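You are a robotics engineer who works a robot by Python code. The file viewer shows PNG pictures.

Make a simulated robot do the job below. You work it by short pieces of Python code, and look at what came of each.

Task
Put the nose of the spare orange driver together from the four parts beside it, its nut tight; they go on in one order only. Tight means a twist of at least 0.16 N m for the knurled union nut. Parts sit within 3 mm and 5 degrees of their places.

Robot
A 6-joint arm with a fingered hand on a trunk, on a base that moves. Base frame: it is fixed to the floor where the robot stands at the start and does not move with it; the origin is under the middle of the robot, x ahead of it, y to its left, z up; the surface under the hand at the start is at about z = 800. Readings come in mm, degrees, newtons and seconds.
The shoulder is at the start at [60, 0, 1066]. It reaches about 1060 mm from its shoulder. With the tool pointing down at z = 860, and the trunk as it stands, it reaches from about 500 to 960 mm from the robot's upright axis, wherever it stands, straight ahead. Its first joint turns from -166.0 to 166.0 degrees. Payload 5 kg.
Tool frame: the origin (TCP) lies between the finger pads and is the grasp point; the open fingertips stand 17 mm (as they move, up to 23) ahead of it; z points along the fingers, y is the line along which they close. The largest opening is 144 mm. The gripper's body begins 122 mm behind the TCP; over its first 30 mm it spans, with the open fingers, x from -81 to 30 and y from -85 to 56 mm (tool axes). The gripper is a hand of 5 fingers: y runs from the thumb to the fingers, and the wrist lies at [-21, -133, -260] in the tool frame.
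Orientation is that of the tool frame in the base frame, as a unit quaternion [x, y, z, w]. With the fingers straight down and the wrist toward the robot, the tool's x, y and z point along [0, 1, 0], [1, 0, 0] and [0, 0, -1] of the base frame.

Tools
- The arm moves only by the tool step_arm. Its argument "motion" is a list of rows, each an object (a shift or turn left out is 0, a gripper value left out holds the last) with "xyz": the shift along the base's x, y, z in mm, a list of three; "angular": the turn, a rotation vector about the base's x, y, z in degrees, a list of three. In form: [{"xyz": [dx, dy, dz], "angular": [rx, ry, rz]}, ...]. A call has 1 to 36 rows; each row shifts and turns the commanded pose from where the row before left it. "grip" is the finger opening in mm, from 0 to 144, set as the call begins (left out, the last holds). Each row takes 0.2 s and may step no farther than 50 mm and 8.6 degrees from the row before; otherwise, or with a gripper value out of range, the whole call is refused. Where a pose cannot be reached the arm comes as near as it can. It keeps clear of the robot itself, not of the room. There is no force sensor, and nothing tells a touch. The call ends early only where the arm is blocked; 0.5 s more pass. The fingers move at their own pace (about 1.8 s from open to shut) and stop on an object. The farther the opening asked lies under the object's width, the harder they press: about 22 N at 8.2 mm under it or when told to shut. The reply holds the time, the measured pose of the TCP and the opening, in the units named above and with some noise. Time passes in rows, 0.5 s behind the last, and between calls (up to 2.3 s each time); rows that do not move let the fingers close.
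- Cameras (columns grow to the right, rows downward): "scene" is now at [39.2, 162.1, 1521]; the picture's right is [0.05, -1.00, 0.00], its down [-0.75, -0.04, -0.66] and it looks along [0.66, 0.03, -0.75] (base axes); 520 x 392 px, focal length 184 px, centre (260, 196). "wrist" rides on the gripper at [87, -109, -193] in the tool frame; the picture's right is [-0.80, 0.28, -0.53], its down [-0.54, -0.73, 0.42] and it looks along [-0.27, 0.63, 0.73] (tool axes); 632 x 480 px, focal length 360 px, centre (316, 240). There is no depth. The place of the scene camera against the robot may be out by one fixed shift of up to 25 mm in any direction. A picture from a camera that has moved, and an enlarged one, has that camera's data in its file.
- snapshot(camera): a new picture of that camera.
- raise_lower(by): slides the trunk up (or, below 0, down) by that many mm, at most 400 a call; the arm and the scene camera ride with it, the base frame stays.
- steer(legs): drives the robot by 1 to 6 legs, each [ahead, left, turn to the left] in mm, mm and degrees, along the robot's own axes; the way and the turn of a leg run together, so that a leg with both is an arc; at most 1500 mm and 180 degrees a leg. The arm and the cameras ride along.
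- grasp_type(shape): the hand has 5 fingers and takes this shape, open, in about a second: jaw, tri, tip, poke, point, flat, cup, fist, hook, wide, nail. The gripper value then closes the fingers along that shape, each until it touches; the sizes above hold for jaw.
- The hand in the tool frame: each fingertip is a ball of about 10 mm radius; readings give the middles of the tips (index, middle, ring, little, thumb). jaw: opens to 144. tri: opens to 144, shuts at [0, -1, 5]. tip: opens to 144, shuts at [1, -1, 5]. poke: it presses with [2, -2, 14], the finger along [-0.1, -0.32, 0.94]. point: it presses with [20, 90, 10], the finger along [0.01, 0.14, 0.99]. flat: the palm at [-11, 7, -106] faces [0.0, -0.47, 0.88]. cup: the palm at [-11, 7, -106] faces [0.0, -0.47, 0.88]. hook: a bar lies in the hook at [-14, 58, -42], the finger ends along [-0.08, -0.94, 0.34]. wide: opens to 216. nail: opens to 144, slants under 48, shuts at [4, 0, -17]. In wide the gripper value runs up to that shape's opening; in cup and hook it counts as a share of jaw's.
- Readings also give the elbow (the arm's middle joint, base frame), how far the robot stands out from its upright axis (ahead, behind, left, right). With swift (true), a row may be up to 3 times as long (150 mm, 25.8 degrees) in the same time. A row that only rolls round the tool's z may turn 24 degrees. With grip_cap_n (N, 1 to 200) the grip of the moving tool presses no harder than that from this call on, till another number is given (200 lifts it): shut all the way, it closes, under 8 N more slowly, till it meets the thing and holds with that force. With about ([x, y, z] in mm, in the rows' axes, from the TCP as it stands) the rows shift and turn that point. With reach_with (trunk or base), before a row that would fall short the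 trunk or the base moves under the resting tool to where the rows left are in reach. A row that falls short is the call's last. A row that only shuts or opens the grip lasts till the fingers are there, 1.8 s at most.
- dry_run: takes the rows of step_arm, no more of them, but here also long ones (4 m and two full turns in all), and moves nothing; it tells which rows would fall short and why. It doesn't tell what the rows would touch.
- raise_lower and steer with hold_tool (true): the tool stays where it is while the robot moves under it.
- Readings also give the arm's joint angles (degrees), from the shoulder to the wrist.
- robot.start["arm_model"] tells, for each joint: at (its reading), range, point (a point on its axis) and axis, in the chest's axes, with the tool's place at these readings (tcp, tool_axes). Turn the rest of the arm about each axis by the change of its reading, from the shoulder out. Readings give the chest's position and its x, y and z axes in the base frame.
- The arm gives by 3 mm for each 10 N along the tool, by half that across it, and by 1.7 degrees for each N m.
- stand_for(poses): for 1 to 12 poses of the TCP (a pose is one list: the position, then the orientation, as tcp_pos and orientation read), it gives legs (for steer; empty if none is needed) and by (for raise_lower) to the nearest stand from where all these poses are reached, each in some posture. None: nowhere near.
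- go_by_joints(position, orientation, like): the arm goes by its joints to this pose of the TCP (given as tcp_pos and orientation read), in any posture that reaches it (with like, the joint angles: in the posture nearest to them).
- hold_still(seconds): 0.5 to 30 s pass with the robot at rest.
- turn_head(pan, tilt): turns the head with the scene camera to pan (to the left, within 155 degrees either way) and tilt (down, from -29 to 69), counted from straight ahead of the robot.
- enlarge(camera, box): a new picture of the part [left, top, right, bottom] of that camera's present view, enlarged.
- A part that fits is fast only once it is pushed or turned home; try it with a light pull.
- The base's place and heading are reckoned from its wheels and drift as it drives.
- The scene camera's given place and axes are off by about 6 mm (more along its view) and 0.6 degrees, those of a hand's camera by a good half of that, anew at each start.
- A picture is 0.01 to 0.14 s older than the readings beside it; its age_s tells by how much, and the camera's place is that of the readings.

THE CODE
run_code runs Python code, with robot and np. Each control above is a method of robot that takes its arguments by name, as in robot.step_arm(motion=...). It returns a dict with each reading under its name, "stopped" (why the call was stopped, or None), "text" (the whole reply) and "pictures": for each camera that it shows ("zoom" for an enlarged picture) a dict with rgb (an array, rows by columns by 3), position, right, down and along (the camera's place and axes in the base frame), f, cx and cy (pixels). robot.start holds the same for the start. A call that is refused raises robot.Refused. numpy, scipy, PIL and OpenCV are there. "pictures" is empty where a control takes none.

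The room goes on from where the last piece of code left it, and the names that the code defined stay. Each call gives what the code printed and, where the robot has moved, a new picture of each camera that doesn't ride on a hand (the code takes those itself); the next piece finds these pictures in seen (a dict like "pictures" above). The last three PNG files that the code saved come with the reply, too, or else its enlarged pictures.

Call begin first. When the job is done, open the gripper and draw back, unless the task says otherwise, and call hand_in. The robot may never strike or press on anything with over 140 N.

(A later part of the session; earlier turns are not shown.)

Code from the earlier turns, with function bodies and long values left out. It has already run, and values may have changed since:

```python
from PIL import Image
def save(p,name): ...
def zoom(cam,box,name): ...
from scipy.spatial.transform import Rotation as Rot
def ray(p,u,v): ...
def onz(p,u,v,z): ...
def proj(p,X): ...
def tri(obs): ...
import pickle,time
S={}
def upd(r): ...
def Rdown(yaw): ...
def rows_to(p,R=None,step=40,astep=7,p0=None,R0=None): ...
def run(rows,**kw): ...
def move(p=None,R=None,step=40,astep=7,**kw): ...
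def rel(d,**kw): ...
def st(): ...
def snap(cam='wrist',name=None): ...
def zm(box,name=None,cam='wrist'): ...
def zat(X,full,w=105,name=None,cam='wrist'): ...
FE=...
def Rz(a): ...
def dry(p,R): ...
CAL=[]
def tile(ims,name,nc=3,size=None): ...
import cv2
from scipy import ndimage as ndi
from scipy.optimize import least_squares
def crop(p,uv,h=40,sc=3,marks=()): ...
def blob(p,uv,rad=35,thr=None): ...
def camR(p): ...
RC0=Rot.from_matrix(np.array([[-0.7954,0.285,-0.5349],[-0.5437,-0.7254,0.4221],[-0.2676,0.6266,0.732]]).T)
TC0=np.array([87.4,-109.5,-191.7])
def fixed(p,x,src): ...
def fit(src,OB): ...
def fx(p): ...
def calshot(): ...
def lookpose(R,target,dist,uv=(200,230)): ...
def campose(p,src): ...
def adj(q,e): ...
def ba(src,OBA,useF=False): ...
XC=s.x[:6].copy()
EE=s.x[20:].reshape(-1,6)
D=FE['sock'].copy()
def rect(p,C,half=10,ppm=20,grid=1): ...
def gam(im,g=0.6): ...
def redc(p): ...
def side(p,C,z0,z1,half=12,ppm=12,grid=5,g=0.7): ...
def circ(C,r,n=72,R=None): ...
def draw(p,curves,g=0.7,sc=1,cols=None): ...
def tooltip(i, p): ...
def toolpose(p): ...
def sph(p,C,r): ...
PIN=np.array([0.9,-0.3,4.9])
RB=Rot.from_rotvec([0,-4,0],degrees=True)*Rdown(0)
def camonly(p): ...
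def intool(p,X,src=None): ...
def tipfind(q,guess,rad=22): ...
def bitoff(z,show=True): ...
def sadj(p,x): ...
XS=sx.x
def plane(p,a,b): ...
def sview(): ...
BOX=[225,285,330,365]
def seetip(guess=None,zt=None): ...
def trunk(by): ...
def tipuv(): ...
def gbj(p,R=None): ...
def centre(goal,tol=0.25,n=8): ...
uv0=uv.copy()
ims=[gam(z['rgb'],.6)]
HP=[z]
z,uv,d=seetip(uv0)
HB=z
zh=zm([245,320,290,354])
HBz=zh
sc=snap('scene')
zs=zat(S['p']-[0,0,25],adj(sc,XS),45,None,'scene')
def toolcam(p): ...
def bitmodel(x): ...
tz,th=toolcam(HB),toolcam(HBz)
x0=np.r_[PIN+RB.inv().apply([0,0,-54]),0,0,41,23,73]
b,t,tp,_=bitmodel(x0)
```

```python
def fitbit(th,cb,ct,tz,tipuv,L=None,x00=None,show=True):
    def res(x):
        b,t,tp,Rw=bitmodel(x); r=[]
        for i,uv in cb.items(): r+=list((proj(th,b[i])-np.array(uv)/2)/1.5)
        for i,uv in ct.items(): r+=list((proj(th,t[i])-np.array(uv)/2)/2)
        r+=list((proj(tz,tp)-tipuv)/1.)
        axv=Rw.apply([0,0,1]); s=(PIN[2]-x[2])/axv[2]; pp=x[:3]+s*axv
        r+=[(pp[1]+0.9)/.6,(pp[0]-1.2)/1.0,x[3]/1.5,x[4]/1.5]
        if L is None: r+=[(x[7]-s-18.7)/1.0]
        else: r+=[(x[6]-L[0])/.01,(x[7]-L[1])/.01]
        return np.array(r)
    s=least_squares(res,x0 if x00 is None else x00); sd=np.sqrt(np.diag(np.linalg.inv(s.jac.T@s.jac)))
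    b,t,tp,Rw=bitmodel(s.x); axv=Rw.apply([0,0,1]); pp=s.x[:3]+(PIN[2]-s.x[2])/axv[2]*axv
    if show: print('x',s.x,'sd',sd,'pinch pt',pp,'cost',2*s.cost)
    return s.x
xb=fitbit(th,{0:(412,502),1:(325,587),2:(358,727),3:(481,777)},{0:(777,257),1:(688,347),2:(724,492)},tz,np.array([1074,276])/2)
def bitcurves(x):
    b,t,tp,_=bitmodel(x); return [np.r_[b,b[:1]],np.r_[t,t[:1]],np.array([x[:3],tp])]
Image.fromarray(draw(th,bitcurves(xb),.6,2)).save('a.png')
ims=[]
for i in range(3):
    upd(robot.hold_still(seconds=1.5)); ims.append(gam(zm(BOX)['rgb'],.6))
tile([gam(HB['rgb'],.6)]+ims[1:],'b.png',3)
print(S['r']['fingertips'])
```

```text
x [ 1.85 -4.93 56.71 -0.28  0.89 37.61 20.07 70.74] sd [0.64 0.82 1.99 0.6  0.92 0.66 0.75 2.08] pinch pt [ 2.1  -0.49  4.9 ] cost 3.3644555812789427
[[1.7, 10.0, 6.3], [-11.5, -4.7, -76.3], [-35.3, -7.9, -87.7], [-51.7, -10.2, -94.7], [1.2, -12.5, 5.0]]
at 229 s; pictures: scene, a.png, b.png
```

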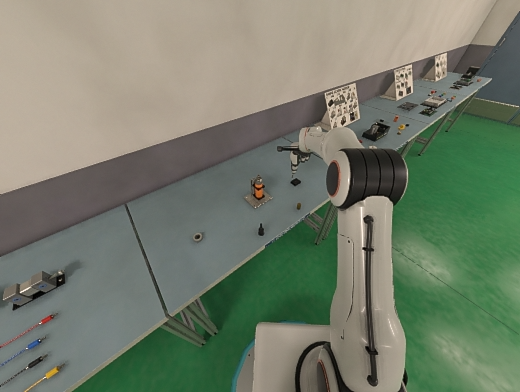

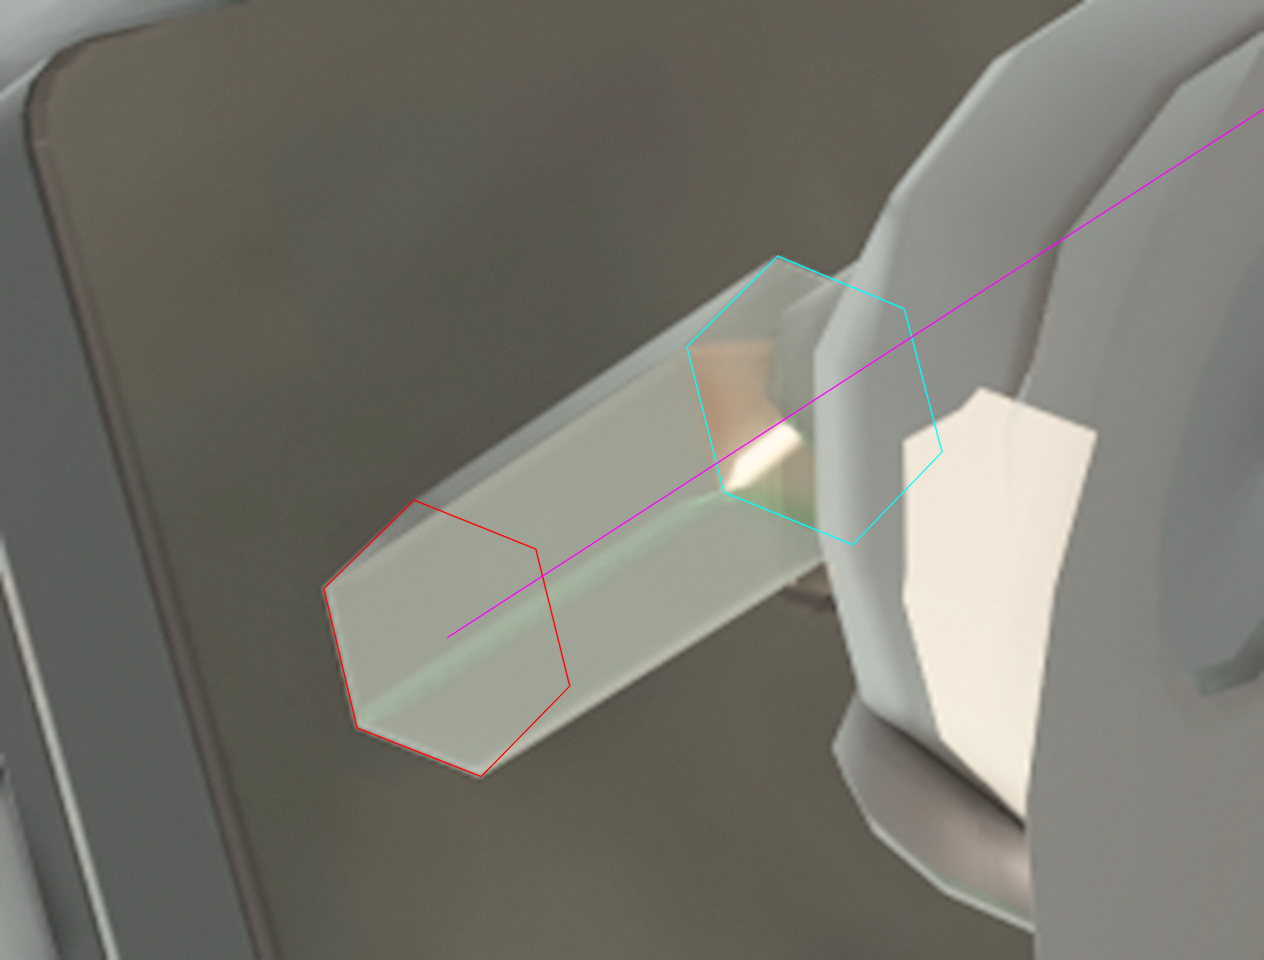

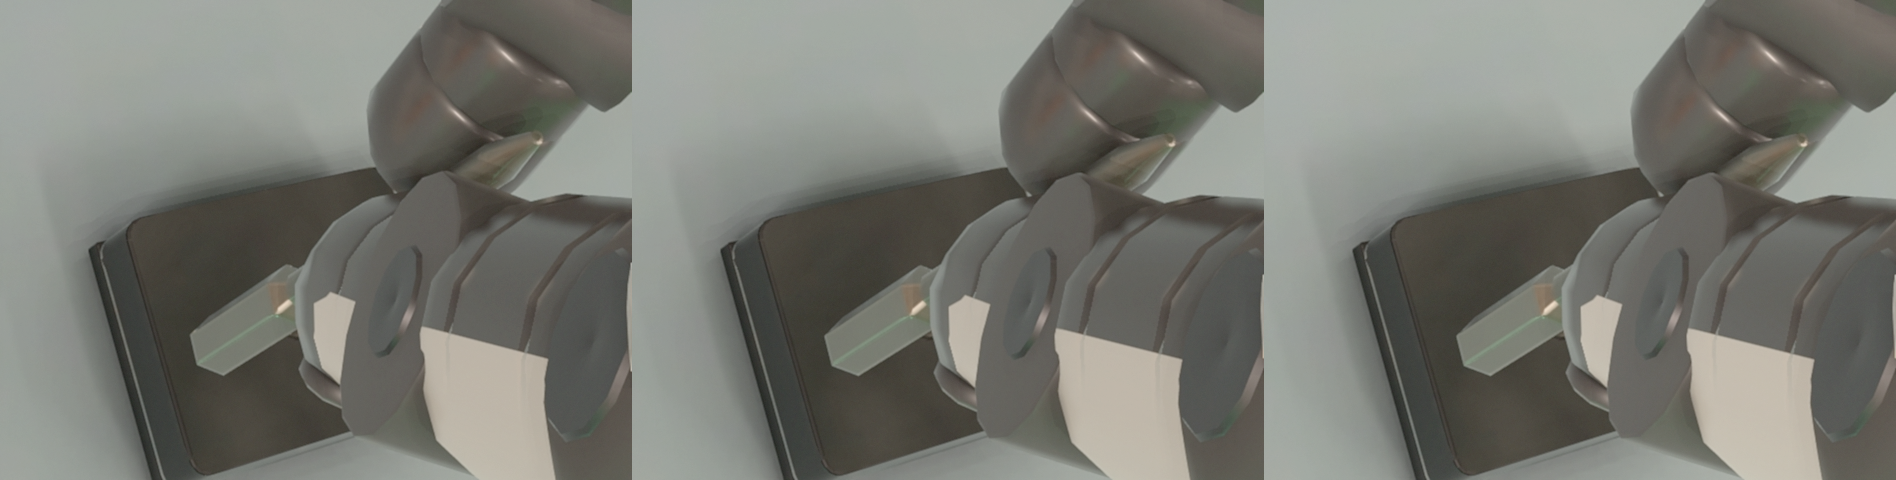

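```python
xb=fitbit(th,{0:(412,502),1:(325,587),2:(358,727),3:(481,777)},{0:(777,257),1:(688,347),2:(724,492)},tz,np.array([1074,276])/2,L=(20,70))
RI=Rz(4)*RB
FOOT=xb[:3].copy()
t=np.array([D[0],D[1],D[2]+15])-RI.apply(FOOT); print(t,dry(t,RI)[:60])
move([S['cp'][0],S['cp'][1],t[2]+25],step=15); move(t+[0,0,25],RI,step=15); move(t,step=8); upd(robot.hold_still(seconds=0.5)); st()
w=snap('wrist','a.png'); z=zm(BOX); Image.fromarray(draw(z,[],.6,2)).save('b.png')
sc=snap('scene'); zs=zat(D+[0,0,15],adj(sc,XS),45,None,'scene'); Image.fromarray(draw(zs,[],.6,2)).save('c.png')
```

```text
x [ 2.12 -5.27 55.92 -0.11  1.16 37.76 20.   70.  ] sd [0.25 0.32 0.79 0.13 0.16 0.63 0.01 0.01] pinch pt [ 2.21 -0.66  4.9 ] cost 5.7808082128157805
[ 756.6   204.02 1039.04] every row is in reach
fingertips at the last pose, as now be
cmd [ 756.6   204.02 1039.04] meas [ 757.4  204.7 1038.9] dp [ 0.8   0.68 -0.14] dR [-0.15  0.1   0.21] open 0.0 q [-17.5, 22.2, 0.0, 86.1, -26.3, 37.7, 14.4] chestz 1068.7 t 236.9
at 237 s; pictures: scene, a.png, b.png, c.png
```

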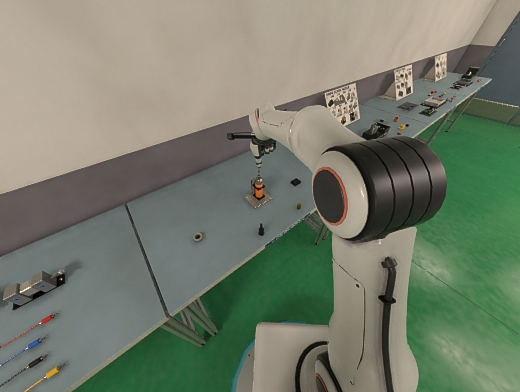

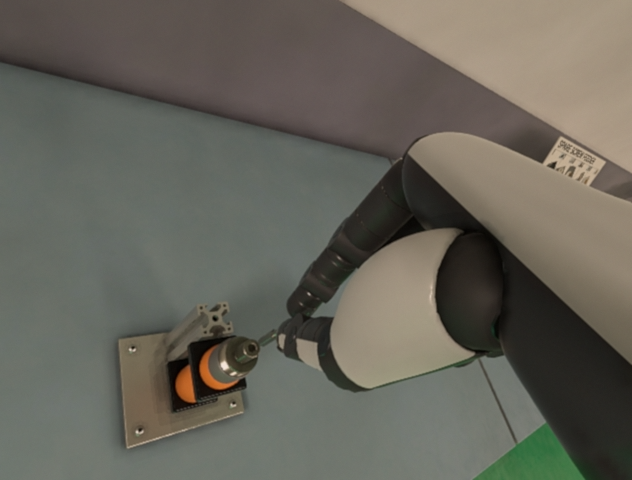

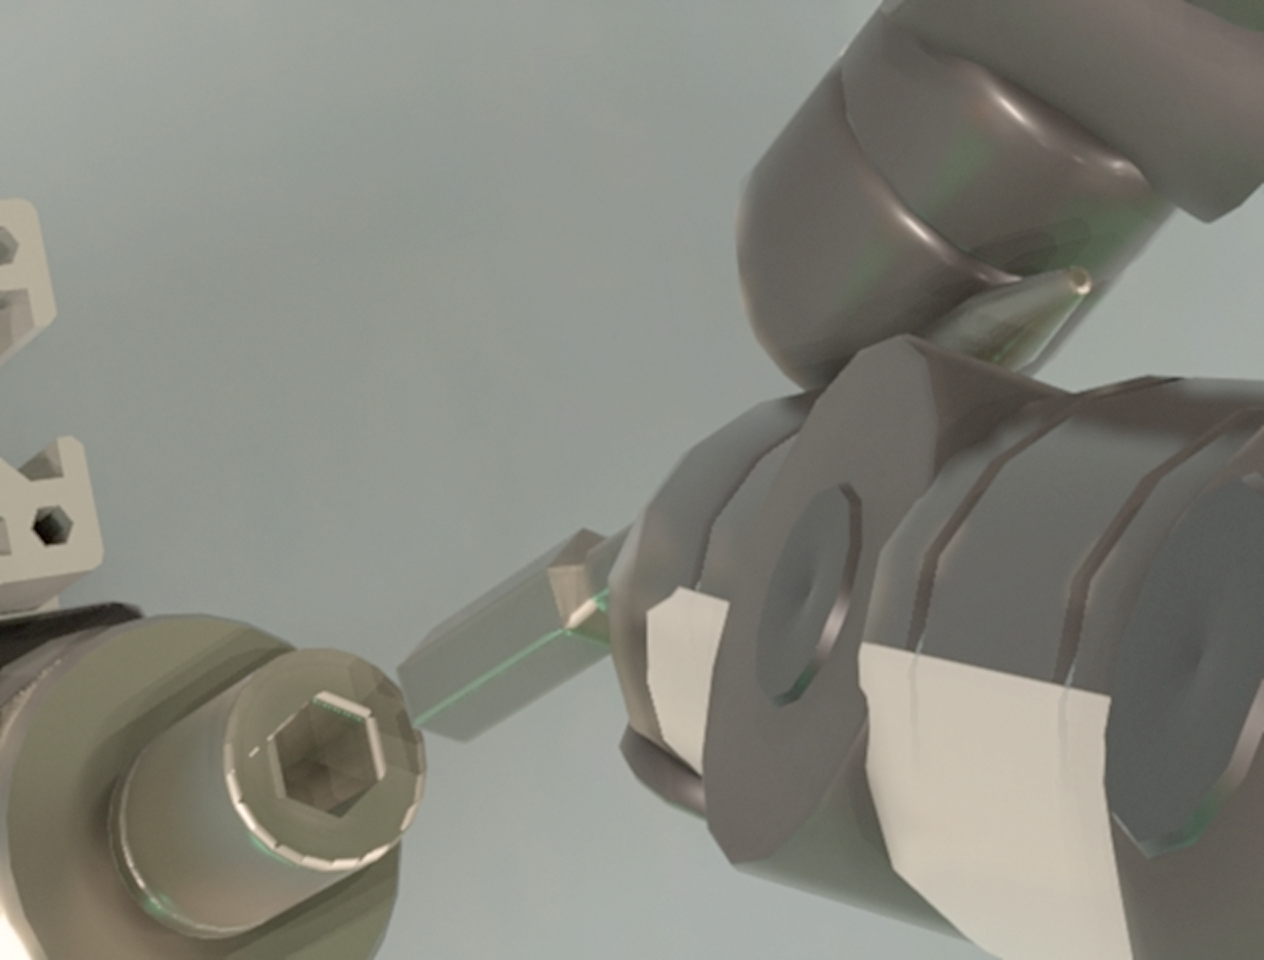

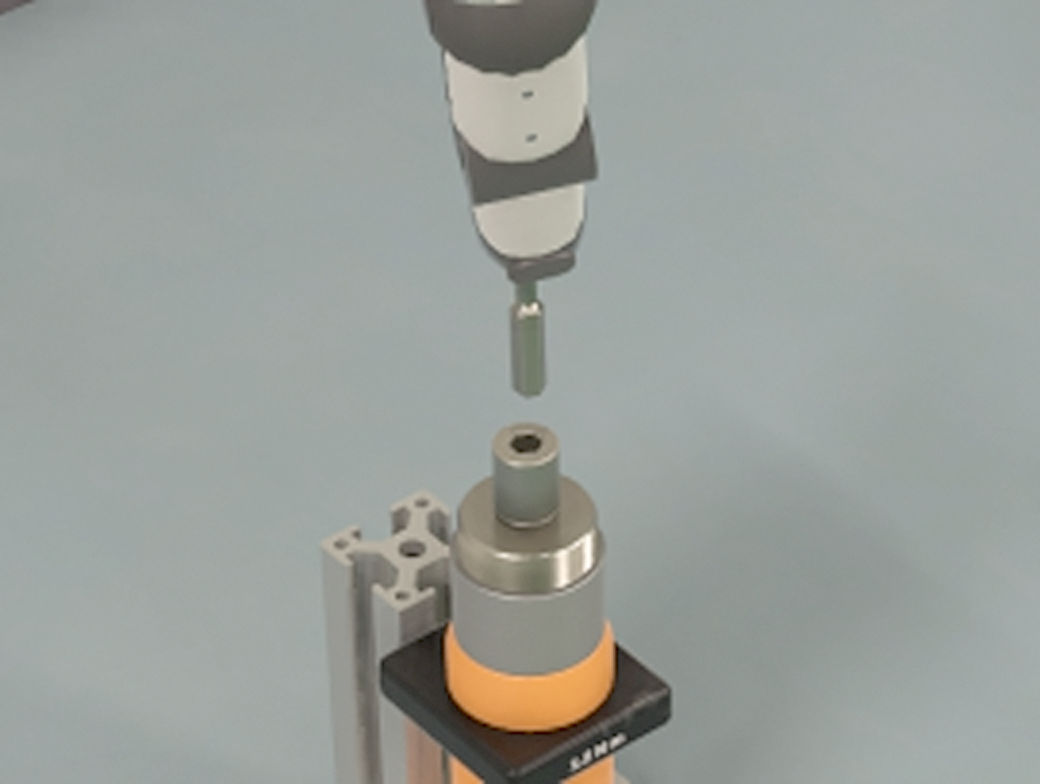

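```python
def locate(extra=None,feats=('sA','sB','sC'),guess=None):
    # camera pose from known features; returns correction e (for adj) and pictures
    w=snap(); wf=fx(w); obs=[]
    for k in feats:
        z=zat(FE[k],wf,105); q=fx(z); uv=proj(q,FE[k])
        for _ in range(2): uv=blob(q,uv,rad=20 if k!='hole' else 17)
        obs.append((q,FE[k],uv,0.5))
    return w,obs
def solve(obs):
    s=least_squares(lambda e:np.r_[np.concatenate([(proj(adj(q,e),X)-uv)*2160/q['f']/sg for q,X,uv,sg in obs]),e[:3]/.6,e[3:]/.08],np.zeros(6))
    return s.x,s.fun[:-6]
def tool_from(q):  # tool pose from a corrected camera
    R=camR(q); Rx=RC0*Rot.from_rotvec(XC[3:6],degrees=True); Rt=R*Rx.inv(); return q['position']-Rt.apply(TC0+RC0.apply(XC[:3])),Rt
w,obs=locate()
ZB=[232,318,292,363]
zh=zm(ZB); z=zm(BOX)
Image.fromarray(draw(zh,[],.7,2)).save('a.png')
tile([crop(q,uv,38,3,[uv]) for q,X,uv,_ in obs],'b.png',3)
q11=adj(fx(CAL[11]['z']['sock']),EE[11])
for uv in [(152,149),(274,182),(145,251)]: print(tri([(q11,*uv),(fx(z),26,263.5)]))
```

```text
(array([754.22, 230.6 , 964.76]), [5.564875069040142, 5.5648750690401245])
(array([770.49, 223.25, 948.48]), [2.5711867176218752, 2.5711867176221848])
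(array([765.08, 226.16, 935.11]), [9.147415861887602, 9.147415861887803])
at 237 s; pictures: a.png, b.png
```

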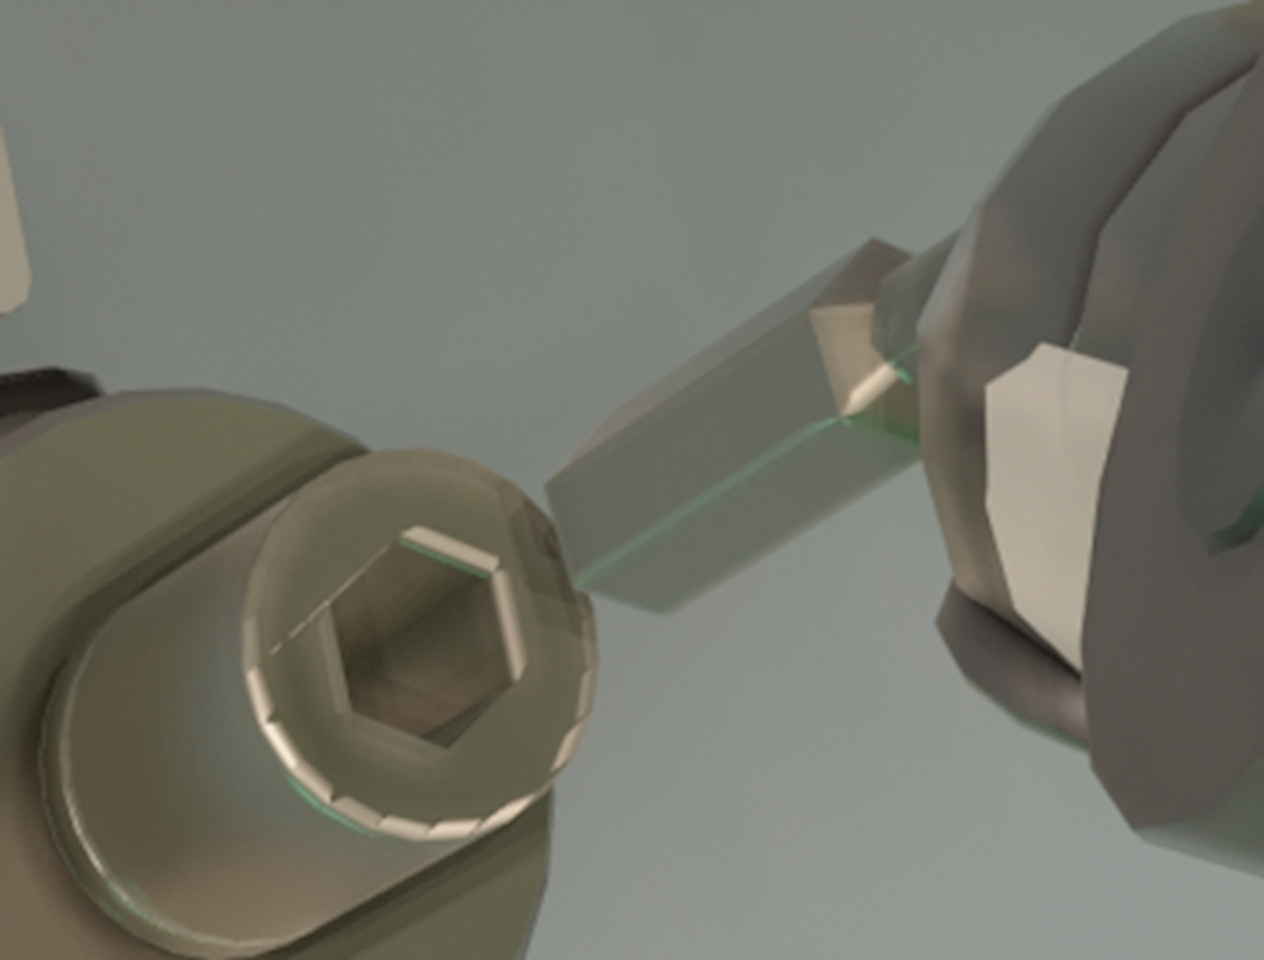

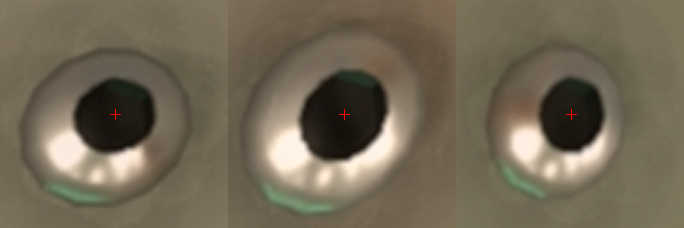

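```python
obs2=obs+[(fx(zh),D,np.array([424,640])/2,0.5)]
e,rs=solve(obs2); print(e,rs)
q=adj(fx(zh),e)
sc_=[onz(q,u/2,v/2,D[2])-D for u,v in [(415,526),(500,564),(527,675),(447,750),(345,715),(318,607)]]
print([ (round(np.hypot(*c[:2]),2),round(np.degrees(np.arctan2(c[1],c[0]))%60,1)) for c in sc_])
th=toolcam(zh); tz=toolcam(z)
xb=fitbit(th,{0:(614,409),1:(544,485),2:(579,588),3:(667,614)},{0:(873,237),1:(810,311),2:(843,418)},tz,np.array([1078,280])/2,L=(20,70),x00=xb)
def report(e,zh,xb):
    q=adj(fx(zh),e); o,Rt=tool_from(q); b,t,tp,Rw=bitmodel(xb)
    foot=o+Rt.apply(xb[:3]); ax=(Rt*Rw).apply([0,0,1]); c=Rt.apply(b[0]-xb[:3])
    print('foot-socket',foot-D,'axis deg',np.degrees(ax[:2]),'hex',round(np.degrees(np.arctan2(c[1],c[0]))%60,1))
    return foot-D,ax
report(e,zh,xb)
# profile holes as further features
zp=zat([768,222,940],fx(w),70); qp=adj(fx(zp),e); Image.fromarray(draw(zp,[],.8,1)).save('b.png')
Image.fromarray(draw(th,bitcurves(xb),.7,2)).save('a.png')
```

```text
[-0.53 -0.08 -0.15  0.03 -0.03  0.06] [-0.32  0.06 -0.    0.02  0.3  -0.56  0.    0.4 ]
[(np.float64(4.12), np.float64(32.6)), (np.float64(4.25), np.float64(42.2)), (np.float64(4.18), np.float64(44.4)), (np.float64(3.93), np.float64(40.8)), (np.float64(4.18), np.float64(40.4)), (np.float64(4.24), np.float64(45.2))]
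x [ 1.42 -4.62 55.37 -0.69  0.23 41.43 20.   70.  ] sd [0.27 0.34 0.84 0.13 0.17 0.83 0.01 0.01] pinch pt [ 2.03 -0.89  4.9 ] cost 15.335647234199513
foot-socket [ 0.64 -0.54 15.46] axis deg [0.11 0.82] hex 45.5
at 237 s; pictures: b.png, a.png
```

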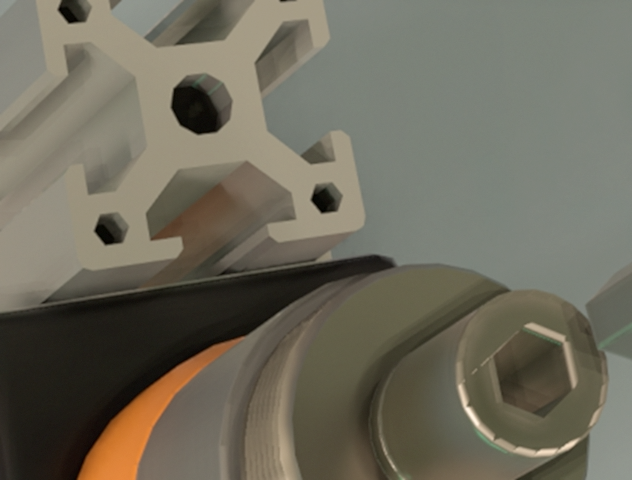

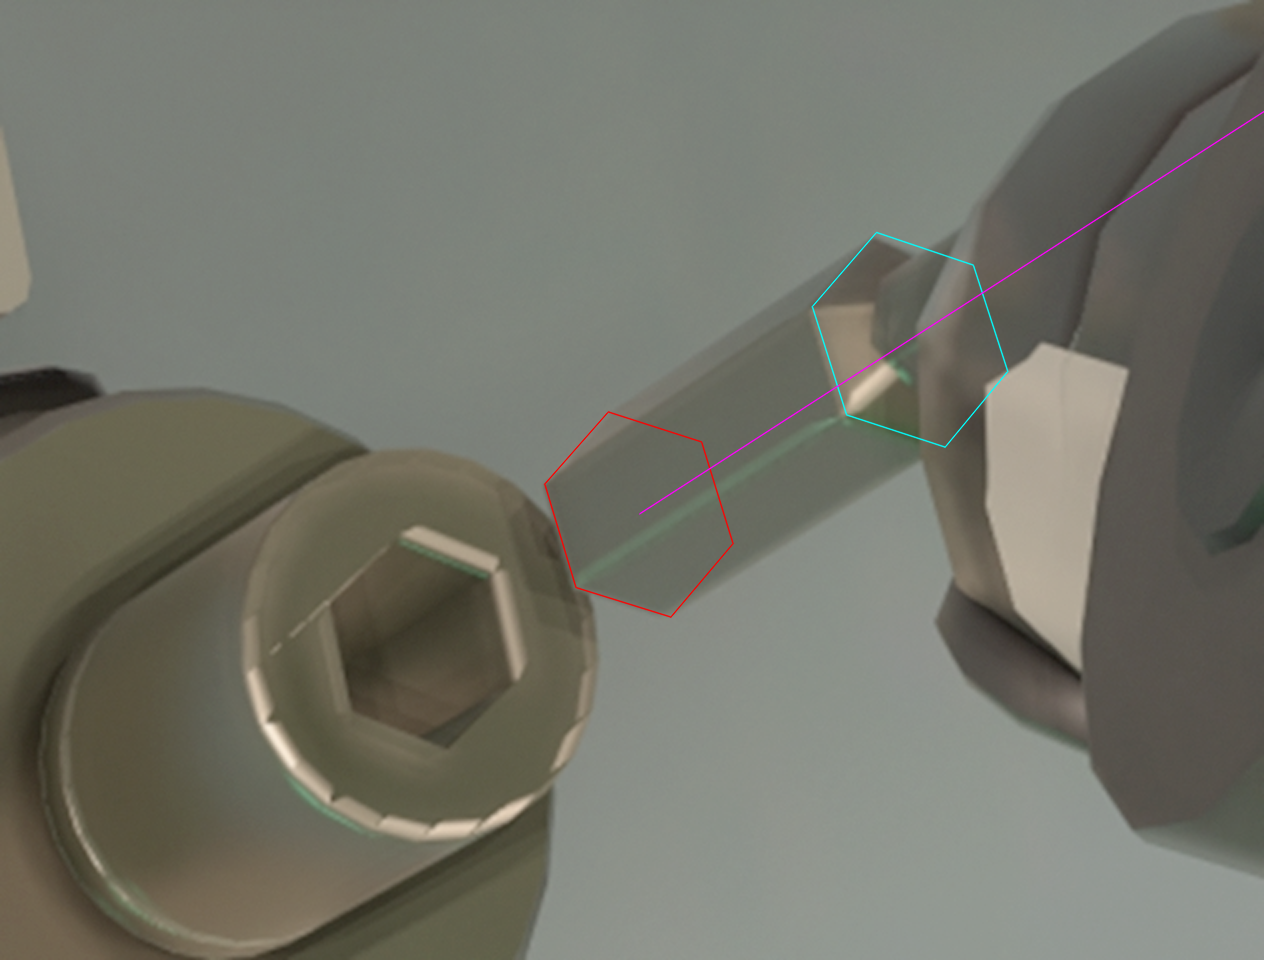

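```python
Hc,ee=tri([(q11,210,214.5),(qp,201.5,103.5)]); print(Hc,ee)
uv=np.array([326,197.]); 
zp2=zat([768,222,Hc[2]],fx(w),105); qp2=adj(fx(zp2),e); X=onz(qp,*uv,Hc[2]); uv=proj(qp2,X)
for _ in range(2): uv=blob(qp2,uv,rad=17)
FE['hole']=onz(qp2,*uv,Hc[2]); print(FE['hole'])
def where():
    w,obs=locate(feats=('sA','sB','sC','hole')); e,rs=solve(obs); zh=zm(ZB)
    if np.abs(rs).max()>3: print('bad residuals',rs)
    return e,zh
def shift_about(dp,rv,pt):  # new commanded pose: turn by rv about the tool point pt, then shift
    R=Rot.from_rotvec(rv,degrees=True)*S['cR']; P=S['cp']+S['cR'].apply(pt)+dp; return P-R.apply(pt),R
e,zh=where(); d,ax=report(e,zh,xb)
p,R=shift_about([-.6,.7,-12.3],[0.8,-0.1,-4.2],xb[:3]); gbj(p,R)
e,zh=where(); d,ax=report(e,zh,xb); z=zm(BOX)
def sockcurves():
    a=np.radians(41.1+60*np.arange(7)); return [D+np.stack([3.8*np.cos(a),3.8*np.sin(a),0*a],1),circ(D,7)]
def both(e,zh,xb):
    q=adj(fx(zh),e); o,Rt=tool_from(q)
    return draw(q,[o+Rt.apply(c) for c in bitcurves(xb)]+sockcurves(),.7,2)
Image.fromarray(both(e,zh,xb)).save('a.png')
def scenez(C=None,wd=30):
    sc=snap('scene'); return zat(D+[0,0,8] if C is None else C,adj(sc,XS),wd,None,'scene')
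zs=scenez(); Image.fromarray(draw(zs,[],.7,2)).save('c.png')
```

```text
[786.5  233.88 912.57] [0.08837343304957693, 0.08837343304962447]
[785.27 218.01 912.57]
foot-socket [ 0.71 -0.51 15.4 ] axis deg [0.13 0.83] hex 45.5
foot-socket [-0.11  0.31  3.95] axis deg [ 0.3  -0.19] hex 41.4
at 238 s; pictures: scene, a.png, c.png
```

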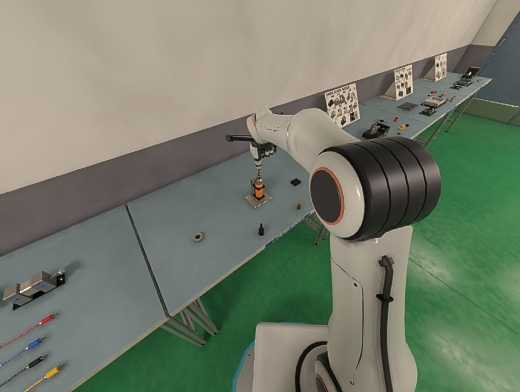

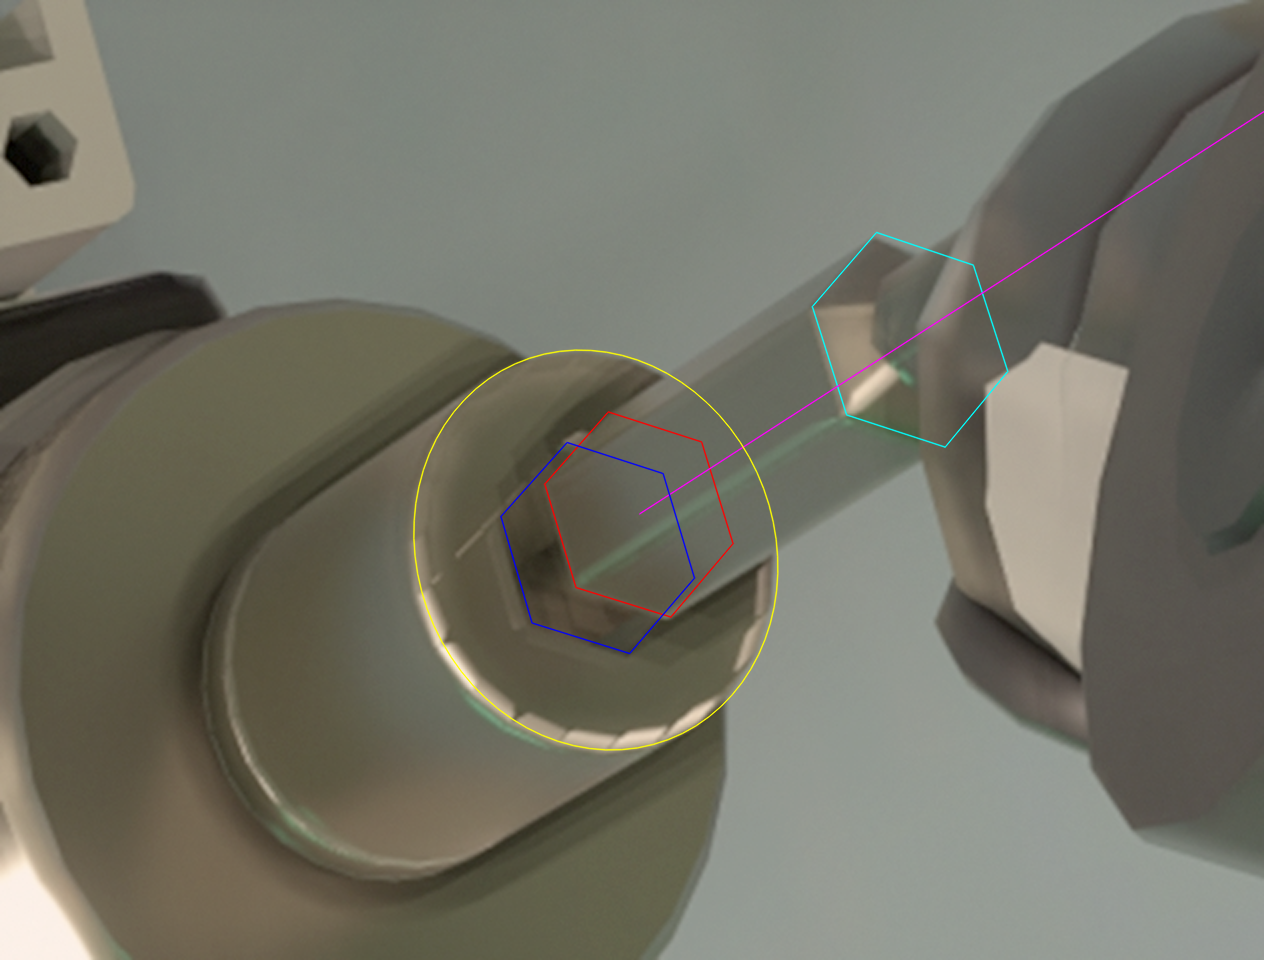

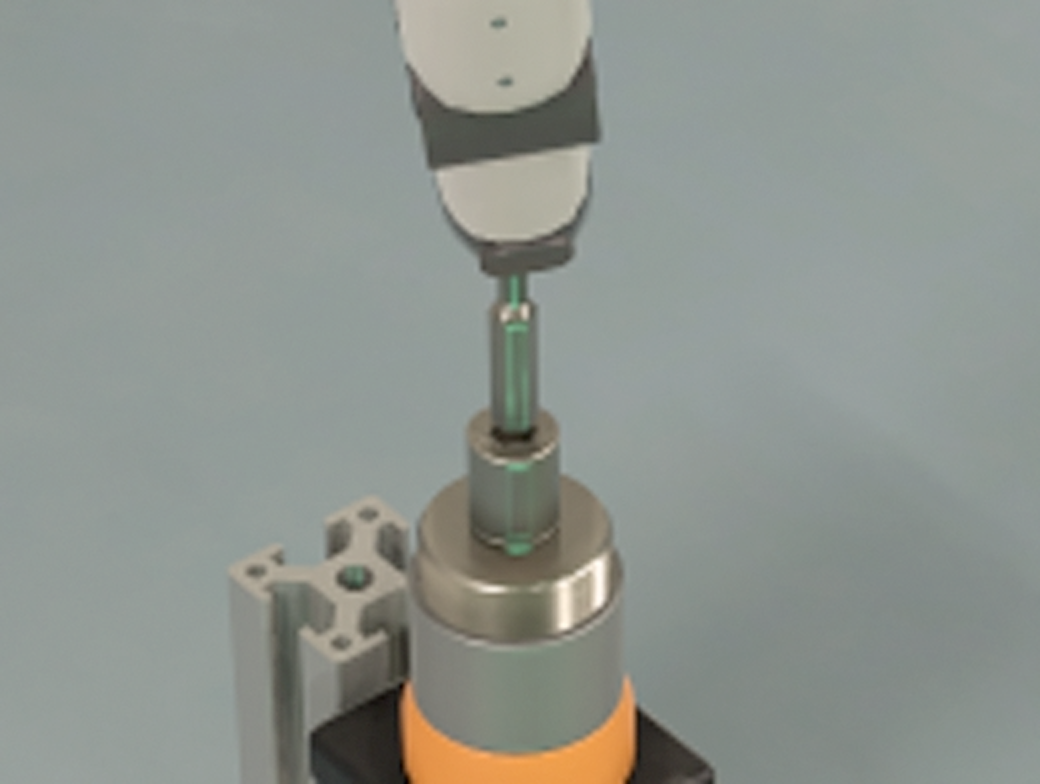

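```python
def scene_lat(zs,C,rad,z0,z1,win=1.6):
    # lateral offset (mm, + = left/+y) of a vertical round thing's silhouette from the axis through C
    q=adj(zs,XS); v=np.array(C[:2])-q['position'][:2]; v/=np.linalg.norm(v); lt=np.array([-v[1],v[0],0])
    a=np.arange(-rad-4,rad+4,.05); zz=np.arange(z0,z1,.3); A,Z=np.meshgrid(a,zz)
    uv=(proj(q,np.stack([C[0]+A*lt[0],C[1]+A*lt[1],Z],-1))-.5).astype(np.float32)
    pr=cv2.remap(q['rgb'].astype(np.float32),uv[...,0],uv[...,1],cv2.INTER_CUBIC).mean(0)
    g=np.linalg.norm(ndi.gaussian_filter1d(pr,3,axis=0,order=1),axis=1); out=[]
    for c in(-rad,rad):
        m=np.abs(a-c)<win; i=np.where(m)[0][g[m].argmax()]; out.append(a[i])
    return np.mean(out),out[1]-out[0],a,pr
import matplotlib; matplotlib.use('Agg'); import matplotlib.pyplot as plt
fig,axs=plt.subplots(3,1,figsize=(10,9))
for k,(rad,z0,z1) in enumerate([(3.55,976,988),(7,958,966),(16.5,925,936)]):
    m,wd,a,pr=scene_lat(zs,D,rad,z0,z1); print(m,wd); axs[k].plot(a,pr); axs[k].grid()
plt.savefig('a.png')
```

```text
Traceback (most recent call last):
  File "code56", line 12, in <module>
    import matplotlib; matplotlib.use('Agg'); import matplotlib.pyplot as plt
    ^^^^^^^^^^^^^^^^^
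ModuleNotFoundError: No module named 'matplotlib'
at 238 s; pictures: none, as the robot has not moved
```

```python
for rep in range(2):
    zs=scenez(wd=40 if rep else 30)
    for k,(rad,z0,z1) in enumerate([(3.55,976,988),(7,960,967),(15,942,948),(16.5,925,936)]):
        m,wd,a,pr=scene_lat(zs,D,rad,z0,z1); print(rad,round(m,2),round(wd,2))
Image.fromarray(side(adj(zs,XS),D,955,1000,12,22)).save('a.png')
```

```text
3.55 -0.3 7.1
7 0.08 13.75
15 1.43 30.25
16.5 0.25 32.8
3.55 -0.08 6.95
7 0.23 13.65
15 1.5 30.1
16.5 0.5 32.7
at 238 s; pictures: a.png
```

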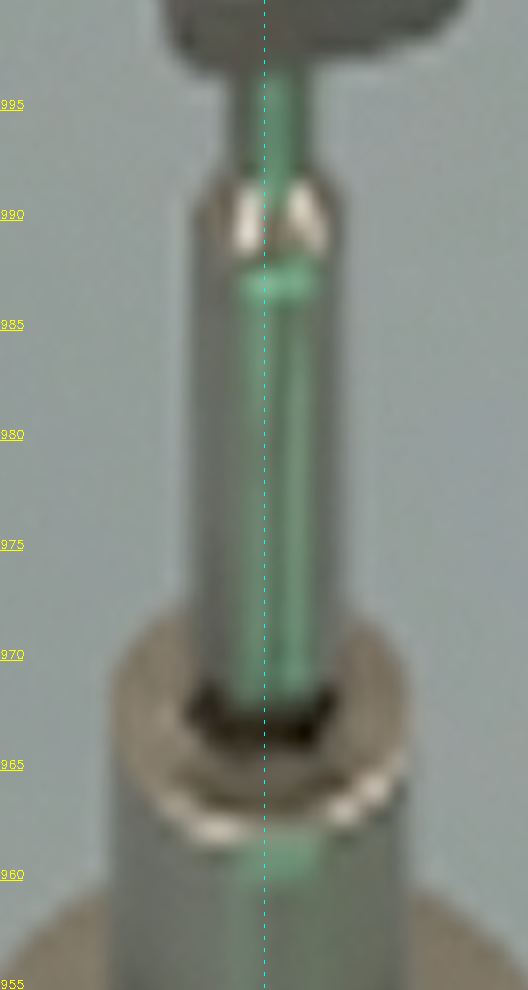

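```python
oc=toolcam(zh)['position']; dr=(xb[:3]-oc)/np.linalg.norm(xb[:3]-oc)
xb2=xb.copy(); xb2[:3]+=1.75*dr
e,zh=where(); d,ax=report(e,zh,xb2)
for i in range(8):
    t=S['cp']-np.array([d[0]*(1 if i==0 else .6),d[1]*(1 if i==0 else .6),(d[2]-1.2)*(1 if i==0 else .6)])
    gbj(t+[0,0,2.5]); gbj(t); e,zh=where(); d,ax=report(e,zh,xb2)
    if np.hypot(*d[:2])<0.2 and 0.3<d[2]<1.8: break
Image.fromarray(both(e,zh,xb2)).save('a.png')
zs=scenez(); print([scene_lat(zs,D,*a)[:2] for a in [(3.55,976,986),(7,960,967)]]); Image.fromarray(side(adj(zs,XS),D,955,1000,12,22)).save('b.png')
```

```text
foot-socket [ 0.63 -0.18  2.44] axis deg [ 0.3  -0.19] hex 41.4
foot-socket [-0.08 -0.1   0.76] axis deg [ 0.26 -0.19] hex 41.5
[(np.float64(0.649999999999971), np.float64(7.199999999999974)), (np.float64(0.05000000000015703), np.float64(13.700000000000195))]
at 239 s; pictures: scene, a.png, b.png
```

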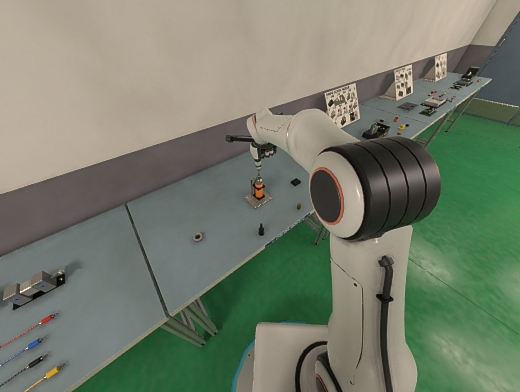

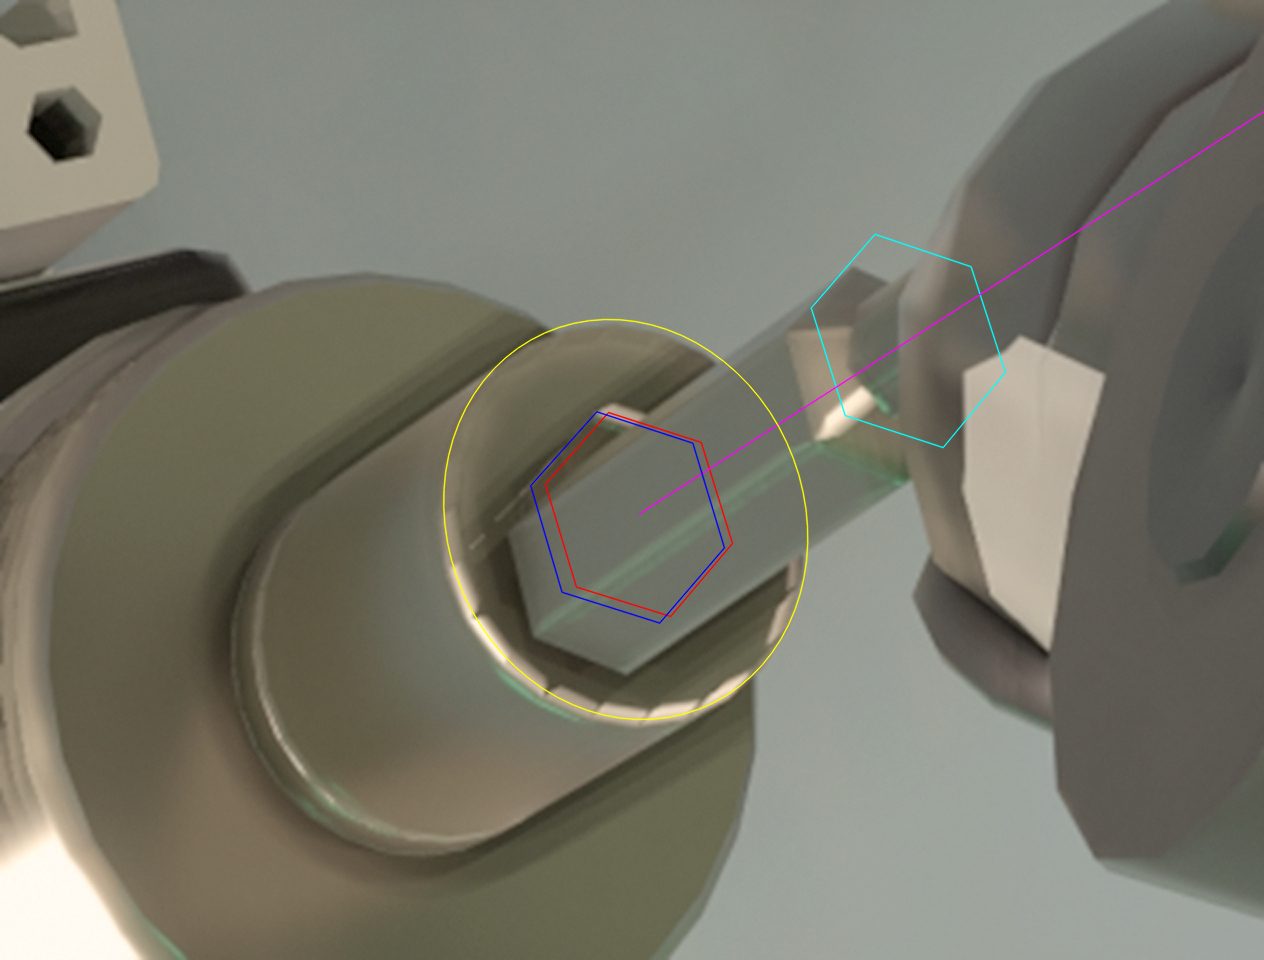

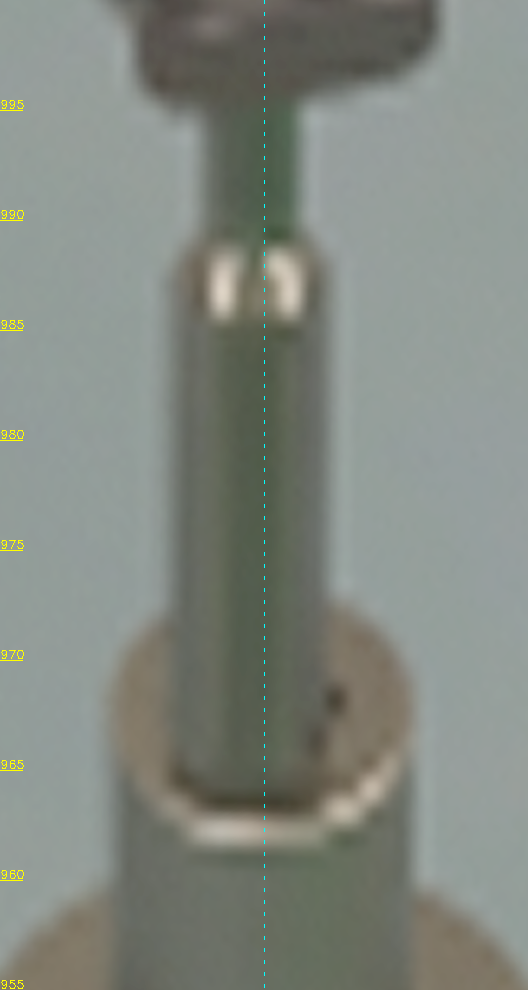

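```python
def segs(x):
    b,t,tp,Rw=bitmodel(x)
    L=[(b[1],b[2],.12,.88,1),(b[2],b[3],.12,.88,1),(b[0],b[1],.2,.8,.4),(b[3],t[3],.08,.75,1),(b[0],t[0],.35,.92,.7),(t[1],t[2],.15,.8,.8),(t[0],t[1],.2,.8,.3),(t[0],t[5],.1,.3,.6)]
    P=[];Q=[];W=[]
    for a,c,s0,s1,w_ in L:
        n=max(2,int(np.linalg.norm(c-a)*(s1-s0)*(2.2 if np.linalg.norm(c-a)<5 else .6)))
        for s_ in np.linspace(s0,s1,n): P.append(a+(c-a)*s_); Q.append(a+(c-a)*(s_+.01)); W.append(w_)
    return np.array(P),np.array(Q),np.array(W)
def edgemap(p):
    a=np.sqrt(p['rgb'].astype(np.float32)); a=cv2.GaussianBlur(a,(0,0),1.5)
    return cv2.Sobel(a,cv2.CV_32F,1,0,ksize=3)/8,cv2.Sobel(a,cv2.CV_32F,0,1,ksize=3)/8
def samp(im,uv):
    uv=(uv-.5).astype(np.float32); return cv2.remap(im,uv[...,0],uv[...,1],cv2.INTER_LINEAR)
def track(zh,xp,zfoot):
    th=toolcam(zh); gx,gy=edgemap(zh)
    def normals(x):
        P,Q,W=segs(x); a=proj(th,P); t=proj(th,Q)-a; t/=np.linalg.norm(t,axis=1)[:,None]; return a,np.stack([-t[:,1],t[:,0]],1),W
    def resp(uv,n):
        g=samp(gx,uv)*n[...,:1]+samp(gy,uv)*n[...,1:]; g2=-samp(gx,uv)*n[...,1:]+samp(gy,uv)*n[...,:1]
        return np.clip(np.linalg.norm(g,axis=-1)-1.5*np.linalg.norm(g2,axis=-1),0,.25)**.7
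    # coarse search over foot x,y and roll, pivoting at the pinch
    def mk(fx_,fy_,ro,px,py):
        v=RB.apply(np.array([px,py,PIN[2]])-[fx_,fy_,zfoot]); v/=np.linalg.norm(v)
        return np.array([fx_,fy_,zfoot,-np.degrees(v[1]),np.degrees(v[0]),ro,20,70])
    def score(x):
        a,n,W=normals(x); return float((resp(a[None],n[None])[0]*W).sum())
    best=[]
    for dx in np.arange(-3,3.01,.3):
        for dy in np.arange(-3,3.01,.3):
            for ro in (-8,0,8):
                par=[xp[0]+dx,xp[1]+dy,xp[5]+ro,2.2,-.8]; best.append((score(mk(*par)),par))
    best.sort(key=lambda t:-t[0])
    from scipy.optimize import minimize
    out=[]
    for sc0,par in best[:6]:
        f=lambda v:-score(mk(*v))+0.02*((v[3]-2.2)**2+(v[4]+.8)**2)
        r=minimize(f,par,method='Nelder-Mead',options=dict(initial_simplex=np.array([par]+[np.array(par)+np.eye(5)[i]*[.15,.15,3,.5,.5][i] for i in range(5)]),xatol=.01,fatol=1e-3,maxfev=400)); out.append((r.fun,r.x))
    out.sort(key=lambda t:t[0]); print('track score',round(-out[0][0],2),out[0][1]); return mk(*out[0][1])
t0=time.time(); ZF=xb2[2]; xb3=track(zh,xb2,ZF); print(time.time()-t0,xb3); report(e,zh,xb3)
Image.fromarray(both(e,zh,xb3)).save('a.png')
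```

```text
track score 12.2 [ 1.27 -6.27 36.61  2.13 -0.61]
3.446380853652954 [ 1.27 -6.27 56.92 -0.94  2.2  36.61 20.   70.  ]
foot-socket [-2.36  0.26  0.61] axis deg [2.24 0.06] hex 36.7
at 239 s; pictures: a.png
```

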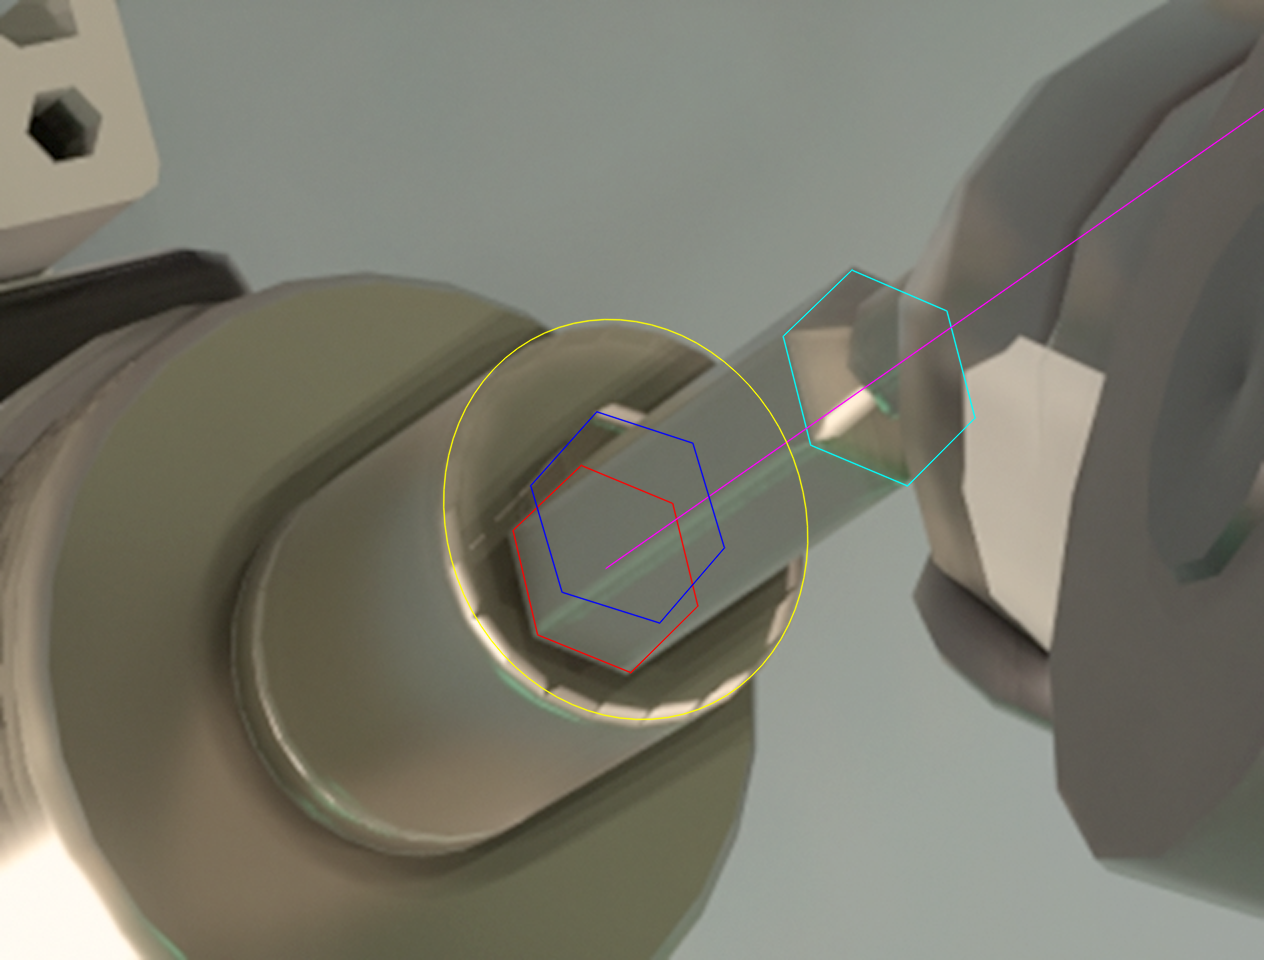

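```python
ZF=56.4; xb=xb3.copy()
def measure():
    global xb
    e,zh=where(); xb=track(zh,xb,ZF); q=adj(fx(zh),e); o,Rt=tool_from(q); b,t,tp,Rw=bitmodel(xb)
    d=o+Rt.apply(xb[:3])-D; ax=np.degrees((Rt*Rw).apply([0,0,1])[:2]); c=Rt.apply(b[0]-xb[:3]); hx=(np.degrees(np.arctan2(c[1],c[0]))-41.1+30)%60-30
    zs=scenez(); a=scene_lat(zs,D,3.55,976,986); b_=scene_lat(zs,D,7,960,967)
    print('  foot',d,'axis',ax,'hex err %.1f'%hx,'scene y %.2f'%(a[0]-b_[0]+.12-np.radians(ax[1])*10),'w %.2f'%a[1],'t',S['r']['clock'])
    return d,ax,hx,e,zh
def servo(gap=1.2,n=7,tol=0.2):
    for i in range(n):
        d,ax,hx,e,zh=measure()
        if np.hypot(*d[:2])<tol and abs(d[2]-gap)<.7 and abs(hx)<2 and np.hypot(*ax)<1.3: return True,e,zh
        g=1 if np.hypot(*d[:2])>.6 else .6
        rv=[ax[1]*.7 if np.hypot(*ax)>.8 else 0,-ax[0]*.7 if np.hypot(*ax)>.8 else 0,-hx if abs(hx)>1.2 else 0]
        p,R=shift_about(-g*(d-[0,0,gap]),rv,xb[:3]); gbj(p+[0,0,2.5],R); gbj(p,R)
    return False,e,zh
ok,e,zh=servo(1.5); print(ok)
Image.fromarray(both(e,zh,xb)).save('a.png')
```

```text
track score 12.2 [ 1.59 -6.47 36.81  2.2  -0.8 ]
  foot [-2.59  0.56  1.15] axis [ 2.32 -0.2 ] hex err -4.2 scene y 0.73 w 7.25 t 239.3
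track score 12.1 [ 1.5  -6.59 39.32  2.01  0.03]
  foot [0.58 0.3  1.78] axis [ 1.58 -0.1 ] hex err 2.0 scene y 0.51 w 7.05 t 240.8
track score 11.53 [ 1.25 -6.41 36.93  2.19 -0.73]
  foot [-0.42 -0.27  1.2 ] axis [-0.42  0.35] hex err -2.0 scene y -0.34 w 7.05 t 242.1
track score 12.01 [ 1.24 -6.49 37.32  2.12 -0.56]
  foot [ 0.21 -0.67  1.43] axis [-0.33  0.47] hex err 0.3 scene y -0.49 w 7.05 t 243.7
track score 12.19 [ 1.35 -6.42 36.69  1.79 -0.37]
  foot [-0.42  0.53  1.4 ] axis [-0.18 -0.02] hex err -0.4 scene y 0.62 w 7.05 t 244.9
track score 11.76 [ 1.37 -6.4  36.65  1.87 -0.66]
  foot [0.07 0.29 1.57] axis [-0.48  0.02] hex err -0.4 scene y 0.47 w 7.05 t 246.2
track score 11.97 [ 1.18 -6.53 39.71  2.1  -0.38]
  foot [ 0.36 -0.17  1.58] axis [-0.06  0.5 ] hex err 2.6 scene y 0.06 w 7.10 t 247.4
False
at 249 s; pictures: scene, a.png
```

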